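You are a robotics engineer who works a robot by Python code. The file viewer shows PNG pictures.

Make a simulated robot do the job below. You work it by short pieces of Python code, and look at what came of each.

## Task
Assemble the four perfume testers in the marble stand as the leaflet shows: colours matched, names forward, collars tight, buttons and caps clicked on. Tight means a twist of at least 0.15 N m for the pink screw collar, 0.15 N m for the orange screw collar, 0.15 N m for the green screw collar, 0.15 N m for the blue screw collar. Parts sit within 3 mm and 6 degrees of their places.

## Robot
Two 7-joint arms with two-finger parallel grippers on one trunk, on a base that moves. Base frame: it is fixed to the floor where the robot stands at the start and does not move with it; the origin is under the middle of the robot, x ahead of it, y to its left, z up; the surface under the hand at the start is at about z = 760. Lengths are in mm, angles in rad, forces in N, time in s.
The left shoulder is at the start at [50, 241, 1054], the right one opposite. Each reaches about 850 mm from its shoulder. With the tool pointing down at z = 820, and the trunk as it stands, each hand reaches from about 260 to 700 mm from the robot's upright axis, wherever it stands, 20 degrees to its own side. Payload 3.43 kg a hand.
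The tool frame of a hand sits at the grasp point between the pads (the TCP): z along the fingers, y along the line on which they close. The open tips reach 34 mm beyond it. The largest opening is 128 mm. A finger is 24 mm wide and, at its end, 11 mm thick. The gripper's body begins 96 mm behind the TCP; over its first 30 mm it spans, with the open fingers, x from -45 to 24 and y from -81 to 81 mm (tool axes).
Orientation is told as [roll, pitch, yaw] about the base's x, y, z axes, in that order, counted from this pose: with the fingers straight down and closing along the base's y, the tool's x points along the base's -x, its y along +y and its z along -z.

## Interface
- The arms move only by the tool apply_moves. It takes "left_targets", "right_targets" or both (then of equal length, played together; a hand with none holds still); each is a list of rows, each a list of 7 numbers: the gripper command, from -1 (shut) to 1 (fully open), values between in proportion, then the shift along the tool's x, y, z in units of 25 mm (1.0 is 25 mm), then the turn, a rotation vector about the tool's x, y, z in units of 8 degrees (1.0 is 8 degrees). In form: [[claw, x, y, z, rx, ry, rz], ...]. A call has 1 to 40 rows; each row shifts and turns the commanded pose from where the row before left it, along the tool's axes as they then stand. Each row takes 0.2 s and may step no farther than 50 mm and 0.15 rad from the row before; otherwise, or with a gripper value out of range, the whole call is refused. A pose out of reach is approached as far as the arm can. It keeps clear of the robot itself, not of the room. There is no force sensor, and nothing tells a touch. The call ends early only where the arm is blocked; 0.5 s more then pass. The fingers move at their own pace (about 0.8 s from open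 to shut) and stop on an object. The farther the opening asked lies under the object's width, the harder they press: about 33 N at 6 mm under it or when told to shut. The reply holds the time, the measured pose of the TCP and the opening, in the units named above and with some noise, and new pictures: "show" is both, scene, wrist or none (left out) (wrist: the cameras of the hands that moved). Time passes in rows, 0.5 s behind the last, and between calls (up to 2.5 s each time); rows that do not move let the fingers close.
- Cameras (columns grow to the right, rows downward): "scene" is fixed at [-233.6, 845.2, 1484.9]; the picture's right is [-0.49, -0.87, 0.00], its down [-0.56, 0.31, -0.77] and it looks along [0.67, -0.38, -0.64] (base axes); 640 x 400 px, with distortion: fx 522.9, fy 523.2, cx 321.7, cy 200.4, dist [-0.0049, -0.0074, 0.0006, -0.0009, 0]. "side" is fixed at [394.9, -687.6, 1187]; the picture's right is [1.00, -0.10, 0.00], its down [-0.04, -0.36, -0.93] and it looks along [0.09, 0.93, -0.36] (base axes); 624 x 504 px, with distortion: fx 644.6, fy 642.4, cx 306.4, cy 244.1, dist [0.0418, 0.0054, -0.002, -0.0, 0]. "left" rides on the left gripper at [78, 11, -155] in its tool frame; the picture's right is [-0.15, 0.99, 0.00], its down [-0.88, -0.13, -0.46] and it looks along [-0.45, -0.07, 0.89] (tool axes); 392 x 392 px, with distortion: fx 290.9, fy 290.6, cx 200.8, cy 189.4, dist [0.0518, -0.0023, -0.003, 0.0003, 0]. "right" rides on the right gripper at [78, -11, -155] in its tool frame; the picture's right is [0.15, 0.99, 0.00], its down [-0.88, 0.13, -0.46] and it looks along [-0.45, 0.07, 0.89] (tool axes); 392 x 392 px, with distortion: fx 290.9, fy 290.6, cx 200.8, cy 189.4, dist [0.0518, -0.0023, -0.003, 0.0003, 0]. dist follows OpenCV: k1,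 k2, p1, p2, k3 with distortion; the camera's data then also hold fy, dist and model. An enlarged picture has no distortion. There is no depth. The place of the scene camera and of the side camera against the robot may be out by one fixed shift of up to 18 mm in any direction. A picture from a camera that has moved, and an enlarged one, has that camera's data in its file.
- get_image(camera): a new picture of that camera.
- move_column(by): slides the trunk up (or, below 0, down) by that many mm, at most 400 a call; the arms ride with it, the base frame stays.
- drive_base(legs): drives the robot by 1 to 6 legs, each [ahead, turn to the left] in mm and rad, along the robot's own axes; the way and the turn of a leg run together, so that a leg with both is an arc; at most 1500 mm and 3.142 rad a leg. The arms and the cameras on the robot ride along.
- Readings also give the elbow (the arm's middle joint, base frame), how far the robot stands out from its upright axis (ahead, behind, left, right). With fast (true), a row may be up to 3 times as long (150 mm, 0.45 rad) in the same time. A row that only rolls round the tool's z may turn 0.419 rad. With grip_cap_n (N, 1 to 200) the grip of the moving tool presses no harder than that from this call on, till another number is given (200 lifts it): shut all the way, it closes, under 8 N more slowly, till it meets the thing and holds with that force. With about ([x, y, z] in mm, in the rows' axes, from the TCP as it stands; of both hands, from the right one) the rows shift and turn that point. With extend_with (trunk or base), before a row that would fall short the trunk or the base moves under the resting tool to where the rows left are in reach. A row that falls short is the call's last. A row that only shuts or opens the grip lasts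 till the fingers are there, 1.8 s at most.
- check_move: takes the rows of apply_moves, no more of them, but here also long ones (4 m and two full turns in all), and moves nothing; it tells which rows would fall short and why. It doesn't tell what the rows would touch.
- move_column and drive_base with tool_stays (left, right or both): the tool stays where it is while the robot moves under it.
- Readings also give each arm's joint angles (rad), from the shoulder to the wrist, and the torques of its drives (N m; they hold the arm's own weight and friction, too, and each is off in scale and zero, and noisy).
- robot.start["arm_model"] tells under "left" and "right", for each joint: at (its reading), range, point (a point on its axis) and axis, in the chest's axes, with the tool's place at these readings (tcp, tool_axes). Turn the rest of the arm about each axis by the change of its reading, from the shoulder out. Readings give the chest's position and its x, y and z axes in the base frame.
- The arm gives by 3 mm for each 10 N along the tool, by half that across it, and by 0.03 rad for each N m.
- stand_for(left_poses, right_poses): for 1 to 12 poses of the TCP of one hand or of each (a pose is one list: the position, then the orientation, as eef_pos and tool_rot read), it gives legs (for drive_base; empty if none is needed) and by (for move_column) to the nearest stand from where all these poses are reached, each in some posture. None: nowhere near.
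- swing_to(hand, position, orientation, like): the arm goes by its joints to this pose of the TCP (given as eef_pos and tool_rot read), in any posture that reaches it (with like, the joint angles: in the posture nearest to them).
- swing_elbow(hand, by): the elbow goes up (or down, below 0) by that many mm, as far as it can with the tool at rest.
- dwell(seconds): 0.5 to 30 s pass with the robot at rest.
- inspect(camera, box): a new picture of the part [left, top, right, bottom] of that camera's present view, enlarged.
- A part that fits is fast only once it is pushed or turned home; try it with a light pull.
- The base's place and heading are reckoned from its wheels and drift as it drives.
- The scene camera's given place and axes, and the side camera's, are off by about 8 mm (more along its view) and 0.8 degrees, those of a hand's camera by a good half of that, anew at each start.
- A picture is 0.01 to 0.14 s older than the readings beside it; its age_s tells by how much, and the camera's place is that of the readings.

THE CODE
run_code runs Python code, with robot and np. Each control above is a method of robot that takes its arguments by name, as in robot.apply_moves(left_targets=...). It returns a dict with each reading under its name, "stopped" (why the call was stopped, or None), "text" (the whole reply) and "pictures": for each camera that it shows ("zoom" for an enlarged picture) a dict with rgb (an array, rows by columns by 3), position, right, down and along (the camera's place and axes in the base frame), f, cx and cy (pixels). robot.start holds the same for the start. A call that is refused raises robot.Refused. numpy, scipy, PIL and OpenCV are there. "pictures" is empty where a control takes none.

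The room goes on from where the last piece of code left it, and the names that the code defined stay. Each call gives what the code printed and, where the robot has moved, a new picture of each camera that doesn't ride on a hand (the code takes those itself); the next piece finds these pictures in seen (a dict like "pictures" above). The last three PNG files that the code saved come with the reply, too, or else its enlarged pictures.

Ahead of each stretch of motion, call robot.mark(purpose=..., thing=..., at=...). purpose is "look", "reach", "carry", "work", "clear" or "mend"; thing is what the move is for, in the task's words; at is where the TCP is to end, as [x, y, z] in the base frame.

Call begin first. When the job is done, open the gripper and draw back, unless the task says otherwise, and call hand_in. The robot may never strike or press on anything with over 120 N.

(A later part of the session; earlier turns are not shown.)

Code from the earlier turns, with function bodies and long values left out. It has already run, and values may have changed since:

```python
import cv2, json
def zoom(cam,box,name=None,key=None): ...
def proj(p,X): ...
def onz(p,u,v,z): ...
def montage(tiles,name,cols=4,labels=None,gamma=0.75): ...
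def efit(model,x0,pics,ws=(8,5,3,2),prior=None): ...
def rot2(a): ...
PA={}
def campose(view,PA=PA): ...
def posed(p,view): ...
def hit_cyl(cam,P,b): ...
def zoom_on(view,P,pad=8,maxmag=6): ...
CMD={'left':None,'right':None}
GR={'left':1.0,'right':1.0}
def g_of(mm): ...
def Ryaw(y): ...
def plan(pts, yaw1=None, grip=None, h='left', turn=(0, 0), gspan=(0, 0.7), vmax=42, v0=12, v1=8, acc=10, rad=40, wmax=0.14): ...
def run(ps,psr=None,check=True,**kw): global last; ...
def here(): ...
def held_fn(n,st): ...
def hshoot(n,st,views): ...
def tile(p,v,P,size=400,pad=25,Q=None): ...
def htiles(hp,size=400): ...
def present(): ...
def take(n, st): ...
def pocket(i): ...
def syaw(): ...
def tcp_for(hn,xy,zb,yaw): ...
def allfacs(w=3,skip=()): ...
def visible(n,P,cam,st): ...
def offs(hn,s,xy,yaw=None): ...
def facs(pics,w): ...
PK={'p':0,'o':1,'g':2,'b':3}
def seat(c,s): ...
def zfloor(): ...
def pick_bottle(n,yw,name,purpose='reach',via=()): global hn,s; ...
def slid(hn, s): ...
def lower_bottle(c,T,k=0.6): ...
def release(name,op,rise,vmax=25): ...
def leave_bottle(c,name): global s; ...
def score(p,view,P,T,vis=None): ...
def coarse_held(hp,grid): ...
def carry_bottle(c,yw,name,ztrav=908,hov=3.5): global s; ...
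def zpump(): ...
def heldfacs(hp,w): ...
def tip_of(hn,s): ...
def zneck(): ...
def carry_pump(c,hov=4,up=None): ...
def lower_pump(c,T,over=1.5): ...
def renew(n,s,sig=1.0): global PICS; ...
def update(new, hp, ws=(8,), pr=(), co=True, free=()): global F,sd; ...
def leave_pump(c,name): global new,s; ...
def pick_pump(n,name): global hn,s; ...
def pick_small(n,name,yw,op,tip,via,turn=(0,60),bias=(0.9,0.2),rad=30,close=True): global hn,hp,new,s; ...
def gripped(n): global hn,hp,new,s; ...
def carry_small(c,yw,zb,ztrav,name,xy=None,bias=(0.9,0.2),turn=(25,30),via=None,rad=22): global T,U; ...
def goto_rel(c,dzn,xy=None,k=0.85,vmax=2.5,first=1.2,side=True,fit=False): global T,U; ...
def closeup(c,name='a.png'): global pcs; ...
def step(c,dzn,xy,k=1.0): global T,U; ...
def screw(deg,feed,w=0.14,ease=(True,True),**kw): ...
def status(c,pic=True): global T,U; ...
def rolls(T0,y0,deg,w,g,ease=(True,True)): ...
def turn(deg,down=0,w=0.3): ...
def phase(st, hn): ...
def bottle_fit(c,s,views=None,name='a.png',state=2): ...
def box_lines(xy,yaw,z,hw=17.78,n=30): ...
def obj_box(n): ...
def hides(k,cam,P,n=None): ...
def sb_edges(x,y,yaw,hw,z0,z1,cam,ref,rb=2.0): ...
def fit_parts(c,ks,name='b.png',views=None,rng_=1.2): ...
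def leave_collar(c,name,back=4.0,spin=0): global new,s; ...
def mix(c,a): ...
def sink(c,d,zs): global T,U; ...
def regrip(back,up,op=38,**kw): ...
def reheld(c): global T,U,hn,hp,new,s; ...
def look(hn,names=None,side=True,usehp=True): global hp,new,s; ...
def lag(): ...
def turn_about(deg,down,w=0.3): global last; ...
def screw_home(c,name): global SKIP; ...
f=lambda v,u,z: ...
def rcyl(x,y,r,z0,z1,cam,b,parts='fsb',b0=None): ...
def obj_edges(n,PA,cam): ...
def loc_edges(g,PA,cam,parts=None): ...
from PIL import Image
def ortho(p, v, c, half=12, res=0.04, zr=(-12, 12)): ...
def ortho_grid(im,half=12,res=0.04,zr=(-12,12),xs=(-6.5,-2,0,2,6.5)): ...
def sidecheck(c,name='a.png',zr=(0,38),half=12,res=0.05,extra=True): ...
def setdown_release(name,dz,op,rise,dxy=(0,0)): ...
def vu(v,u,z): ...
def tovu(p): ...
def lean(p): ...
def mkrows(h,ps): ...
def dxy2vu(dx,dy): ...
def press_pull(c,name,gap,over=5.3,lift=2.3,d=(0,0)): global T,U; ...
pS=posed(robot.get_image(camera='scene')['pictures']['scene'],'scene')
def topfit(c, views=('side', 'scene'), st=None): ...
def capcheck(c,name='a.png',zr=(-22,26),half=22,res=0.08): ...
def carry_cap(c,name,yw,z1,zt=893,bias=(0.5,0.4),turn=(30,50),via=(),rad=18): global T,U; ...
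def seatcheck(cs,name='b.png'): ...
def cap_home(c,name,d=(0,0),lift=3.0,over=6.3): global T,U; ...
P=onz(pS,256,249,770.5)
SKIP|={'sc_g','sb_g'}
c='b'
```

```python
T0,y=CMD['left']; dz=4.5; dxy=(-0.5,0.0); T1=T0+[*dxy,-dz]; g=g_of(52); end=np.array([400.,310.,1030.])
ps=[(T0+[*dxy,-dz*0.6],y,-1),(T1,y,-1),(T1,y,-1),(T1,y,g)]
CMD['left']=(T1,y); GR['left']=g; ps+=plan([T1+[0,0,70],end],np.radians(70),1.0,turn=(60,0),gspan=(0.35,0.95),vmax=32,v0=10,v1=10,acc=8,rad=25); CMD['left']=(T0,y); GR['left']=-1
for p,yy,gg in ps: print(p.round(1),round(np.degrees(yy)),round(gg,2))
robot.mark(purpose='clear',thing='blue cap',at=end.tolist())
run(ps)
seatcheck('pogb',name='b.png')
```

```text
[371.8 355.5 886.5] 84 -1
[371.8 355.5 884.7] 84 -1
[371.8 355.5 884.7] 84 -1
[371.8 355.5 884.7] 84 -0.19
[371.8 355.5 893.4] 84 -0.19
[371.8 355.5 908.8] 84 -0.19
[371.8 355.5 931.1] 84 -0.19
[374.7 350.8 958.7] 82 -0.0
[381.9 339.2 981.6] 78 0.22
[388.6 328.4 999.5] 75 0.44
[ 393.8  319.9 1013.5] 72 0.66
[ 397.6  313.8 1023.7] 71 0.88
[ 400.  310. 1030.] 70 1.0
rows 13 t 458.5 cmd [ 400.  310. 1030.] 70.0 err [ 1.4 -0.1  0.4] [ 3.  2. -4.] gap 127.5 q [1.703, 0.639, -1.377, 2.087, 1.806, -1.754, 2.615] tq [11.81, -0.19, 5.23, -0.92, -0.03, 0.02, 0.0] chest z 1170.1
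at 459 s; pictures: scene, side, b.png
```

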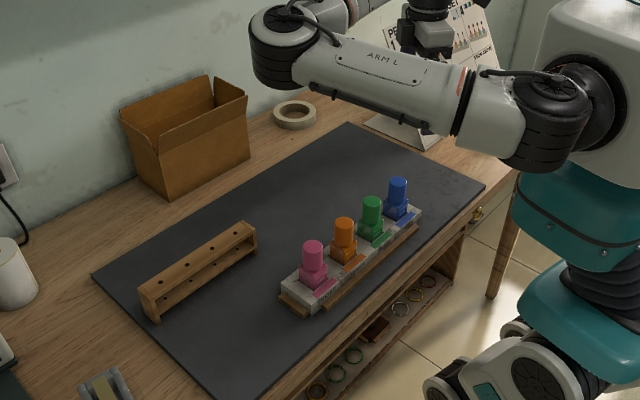

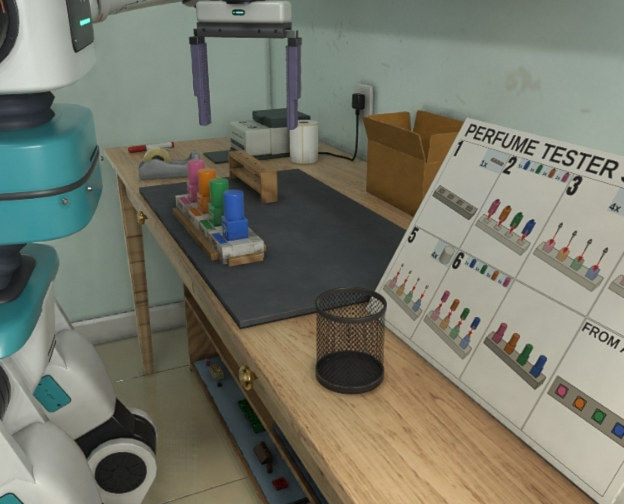

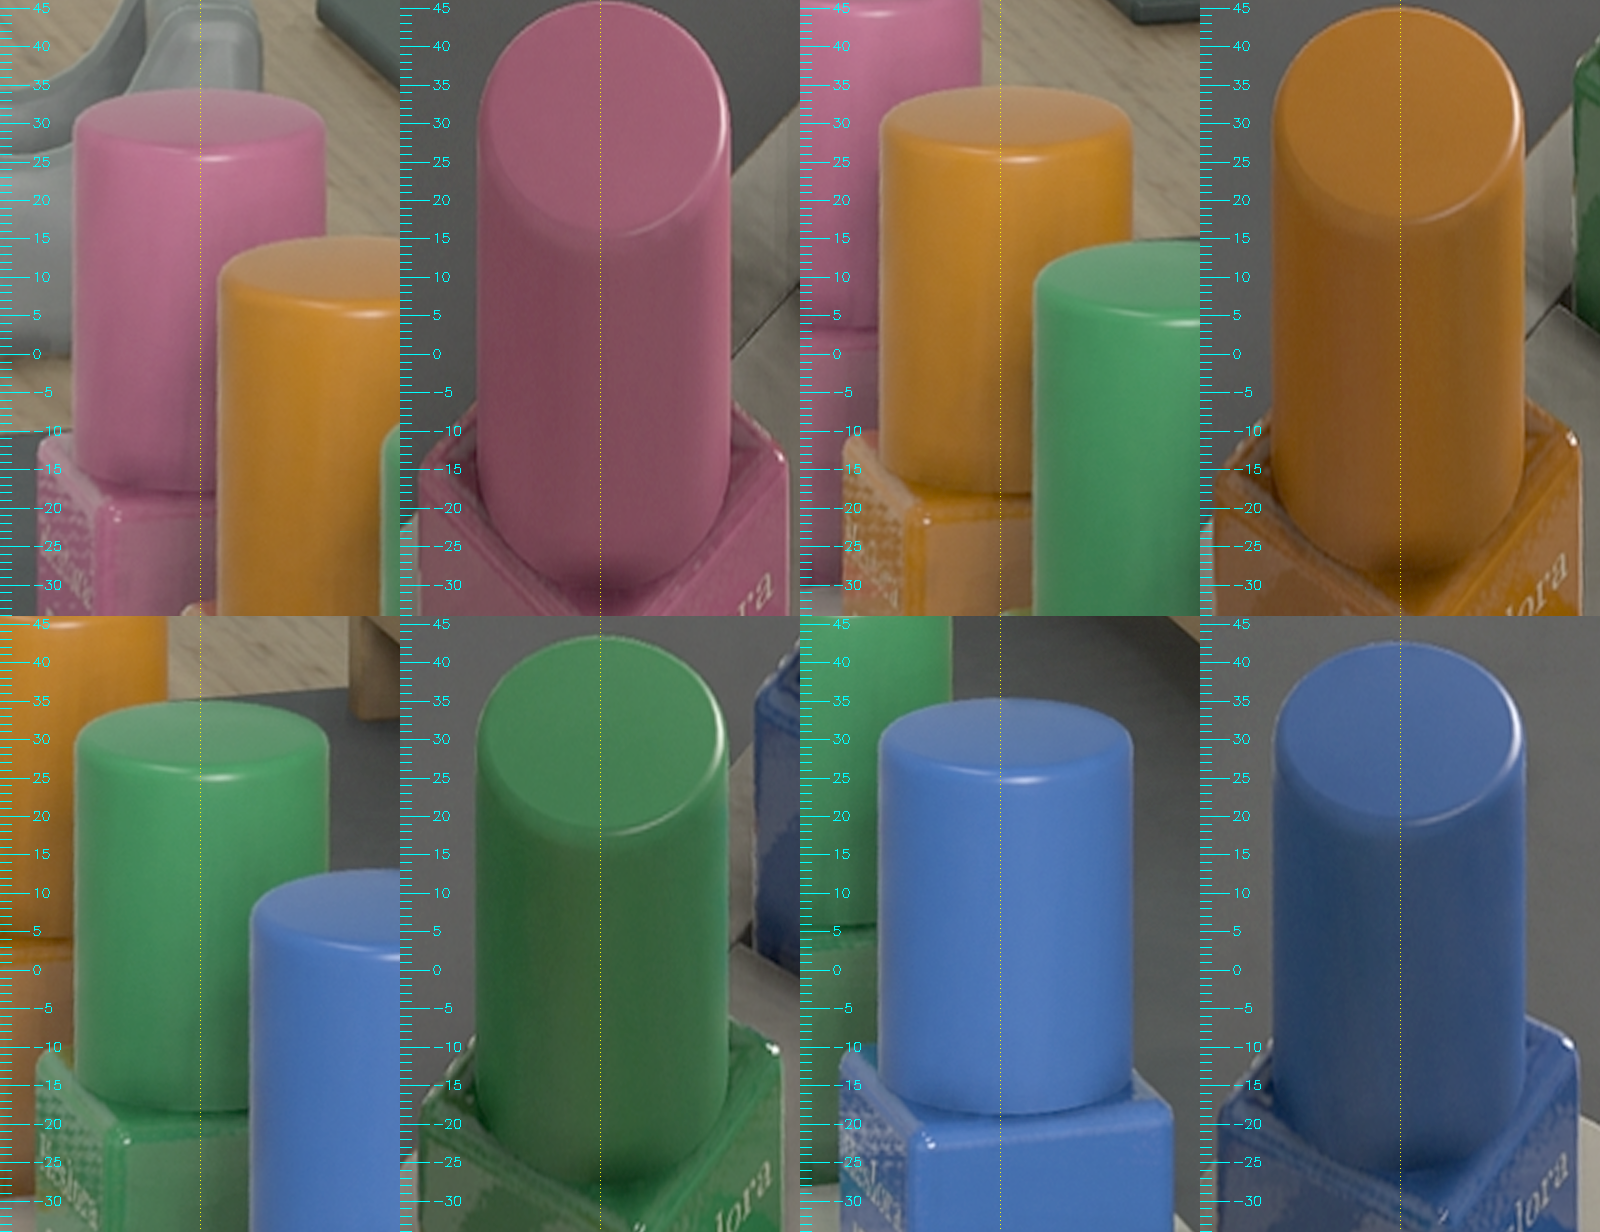

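```python
s=here()
for c in 'pogb':
    x0=PA['sc_'+c]; zn=zneck(); Q=np.array([[x0[0]-22,x0[1],zn-18],[x0[0]+22,x0[1],zn+36]]); pics=[posed(zoom_on(v,Q),v) for v in ('side','scene')]; d=PA['cap']
    def model(x,p):
        cam=p['position']; return rcyl(x[0],x[1],d[0],zn+x[2]-(d[1]-4 if cam[1]>0 else 14),zn+x[2],cam,d[2],'fs',d[3])
    x,info=efit(model,[x0[0],x0[1],30.7],pics,ws=(8,5,3,2),prior=[3,3,3])
    print(c,'cap in pocket (v,u)',(rot2(-syaw())@(x[:2]-pocket(PK[c]))).round(2),'top above neck',x[2].round(2),'rim above pocket floor',(zn+x[2]-d[1]-PA['zf'][0]).round(2),info)
    PA['sb_'+c][:2]=x[:2]
    # bottle yaw from its upright and shoulder edges in the scene and side views
    Q=np.array([[x[0]-28,x[1],zn-48],[x[0]+28,x[1],zn-8]]); pk=[(zoom_on(v,Q),v) for v in ('scene','side')]; k='sb_'+c; b0=PA[k].copy(); sc=[]
    A=np.arange(-6,6.1,0.5)
    for a in A:
        PA[k]=np.r_[b0[:2],(syaw()+np.radians(a))*20]; t=0
        for p,v in pk:
            cam=campose(v)[0]; P,Tn=obj_edges(k,PA,cam); ok=visible(k,P,cam,s)&(P[:,2]<zn-12)
            for c2 in 'pogb': ok&=~hit_cyl(cam,P,(*PA['sc_'+c2][:2],17.5,zn-13.4,zn+31))
            t+=score(p,v,P,Tn,ok)
        sc.append(t)
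    PA[k]=b0; print('   bottle yaw (deg)',A[int(np.argmax(sc))])
print('stand',PA['stand'],[k for k in robot.start['pictures']])
z=zoom('scene',[265,170,441,322])['rgb']; z2=zoom('side',[155,150,290,275])['rgb']
a=robot.start['pictures']['scene']['rgb']; b=robot.get_image(camera='scene')['pictures']['scene']['rgb']
a2=robot.start['pictures']['side']['rgb']; b2=robot.get_image(camera='side')['pictures']['side']['rgb']
im=Image.new('RGB',(1280,904))
for i,(p,xy) in enumerate([(a,(0,0)),(b,(640,0)),(a2,(0,400)),(b2,(640,400))]): im.paste(Image.fromarray(p),xy)
im.save('b.png')
tl=[]
for c in 'pogb':
    c0=np.r_[PA['sb_'+c][:2],zneck()-25]; p=zoom_on('scene',np.array([c0+[0,0,30],c0+[0,0,-45],c0+[-40,0,0]])); q=posed(p,'scene')
    a_=np.arange(30,-30,-0.15); z_=np.arange(18,-48,-0.15); A,Z=np.meshgrid(a_,z_); R2=rot2(syaw())
    P=c0+np.r_[R2@[-17.6,0],0]+A[...,None]*np.r_[R2@[0,1],0]+Z[...,None]*np.array([0,0,1.]); uv=proj(q,P.reshape(-1,3)).reshape(*A.shape,2).astype(np.float32)
    tl.append(cv2.remap(p['rgb'],uv[...,0],uv[...,1],cv2.INTER_CUBIC))
montage(tl,'a.png',4,gamma=0.65); Image.fromarray(cv2.resize(z,None,fx=1.6,fy=1.6,interpolation=cv2.INTER_CUBIC)).save('c.png')
```

```text
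p cap in pocket (v,u) [ 0.95 -0.65] top above neck 31.0 rim above pocket floor 56.0 (0.45, 94, 96)
   bottle yaw (deg) 1.0
o cap in pocket (v,u) [ 0.48 -0.68] top above neck 30.94 rim above pocket floor 55.94 (0.53, 96, 96)
   bottle yaw (deg) 1.5
g cap in pocket (v,u) [0.37 0.21] top above neck 30.98 rim above pocket floor 55.98 (0.67, 95, 96)
   bottle yaw (deg) 3.5
b cap in pocket (v,u) [ 0.84 -0.97] top above neck 31.0 rim above pocket floor 55.99 (0.47, 95, 96)
   bottle yaw (deg) 0.5
stand [336.95 469.02  30.87] ['scene', 'right', 'left', 'side']
at 459 s; pictures: b.png, a.png, c.png
```

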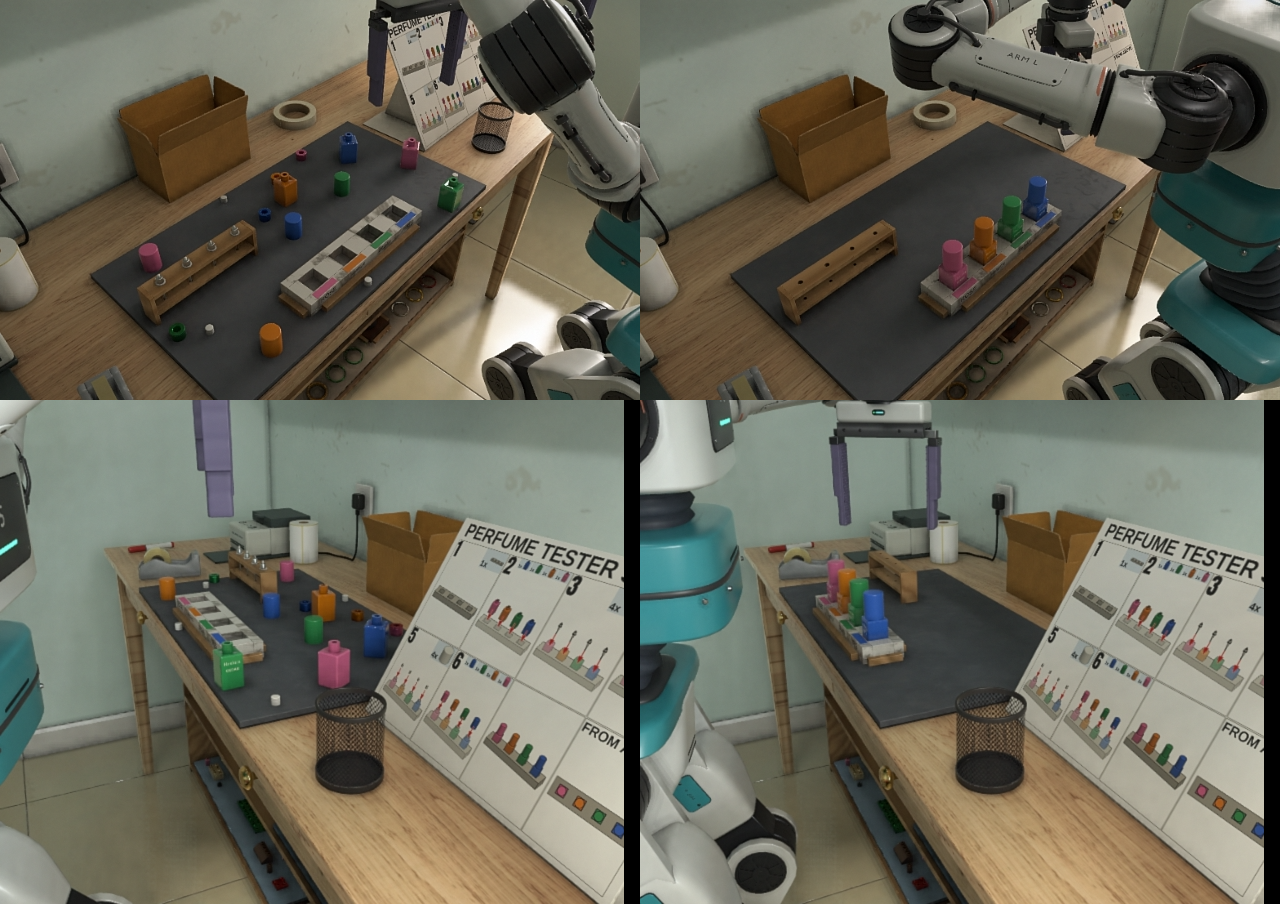

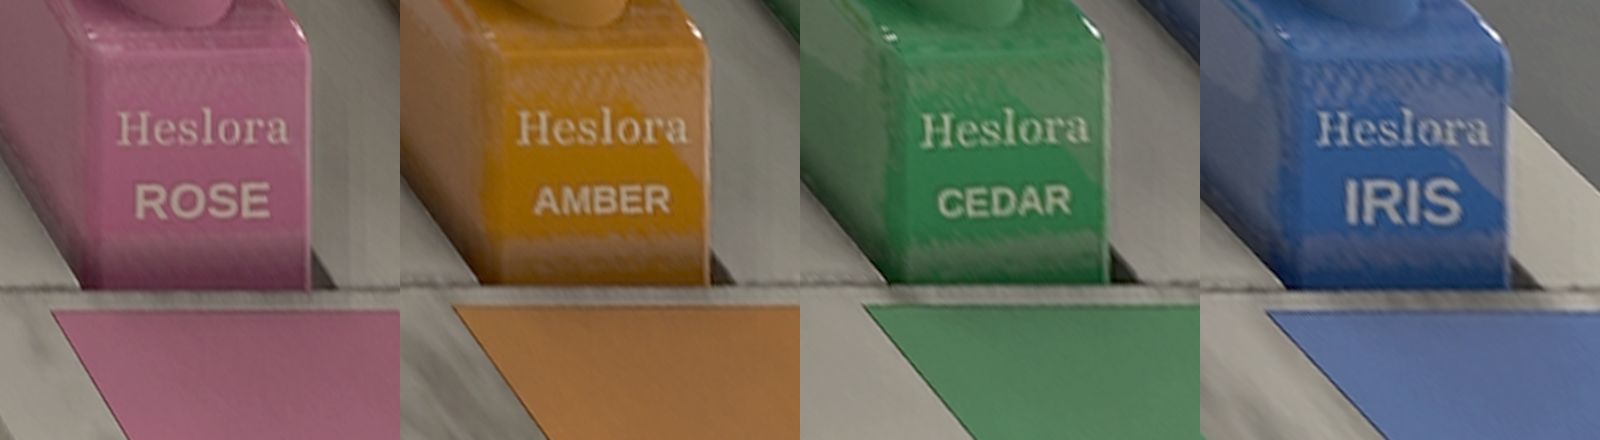

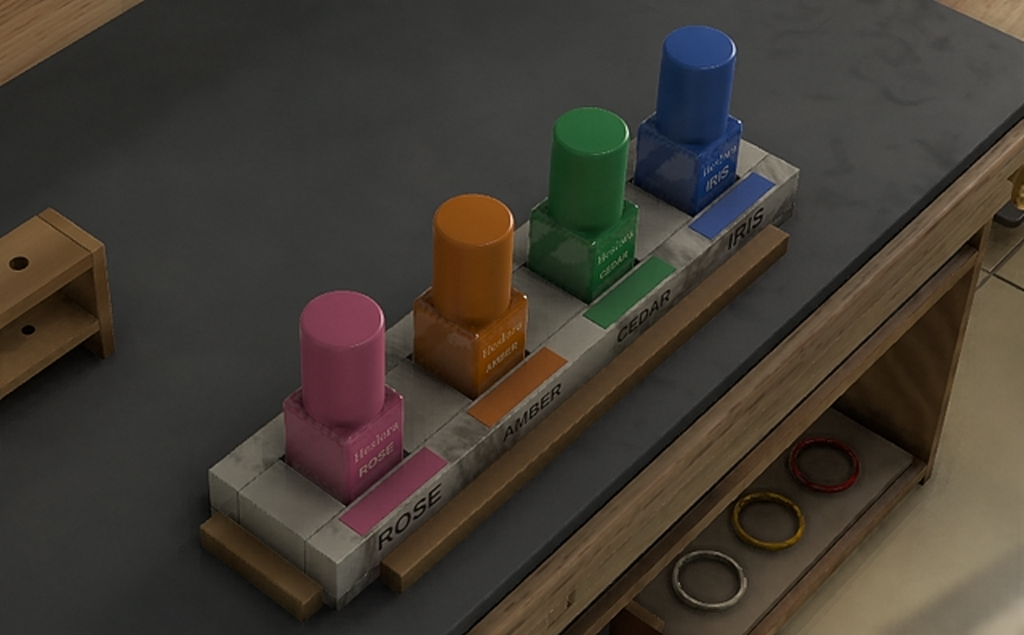

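Request:
hand_in()

```text
Handed in.
```

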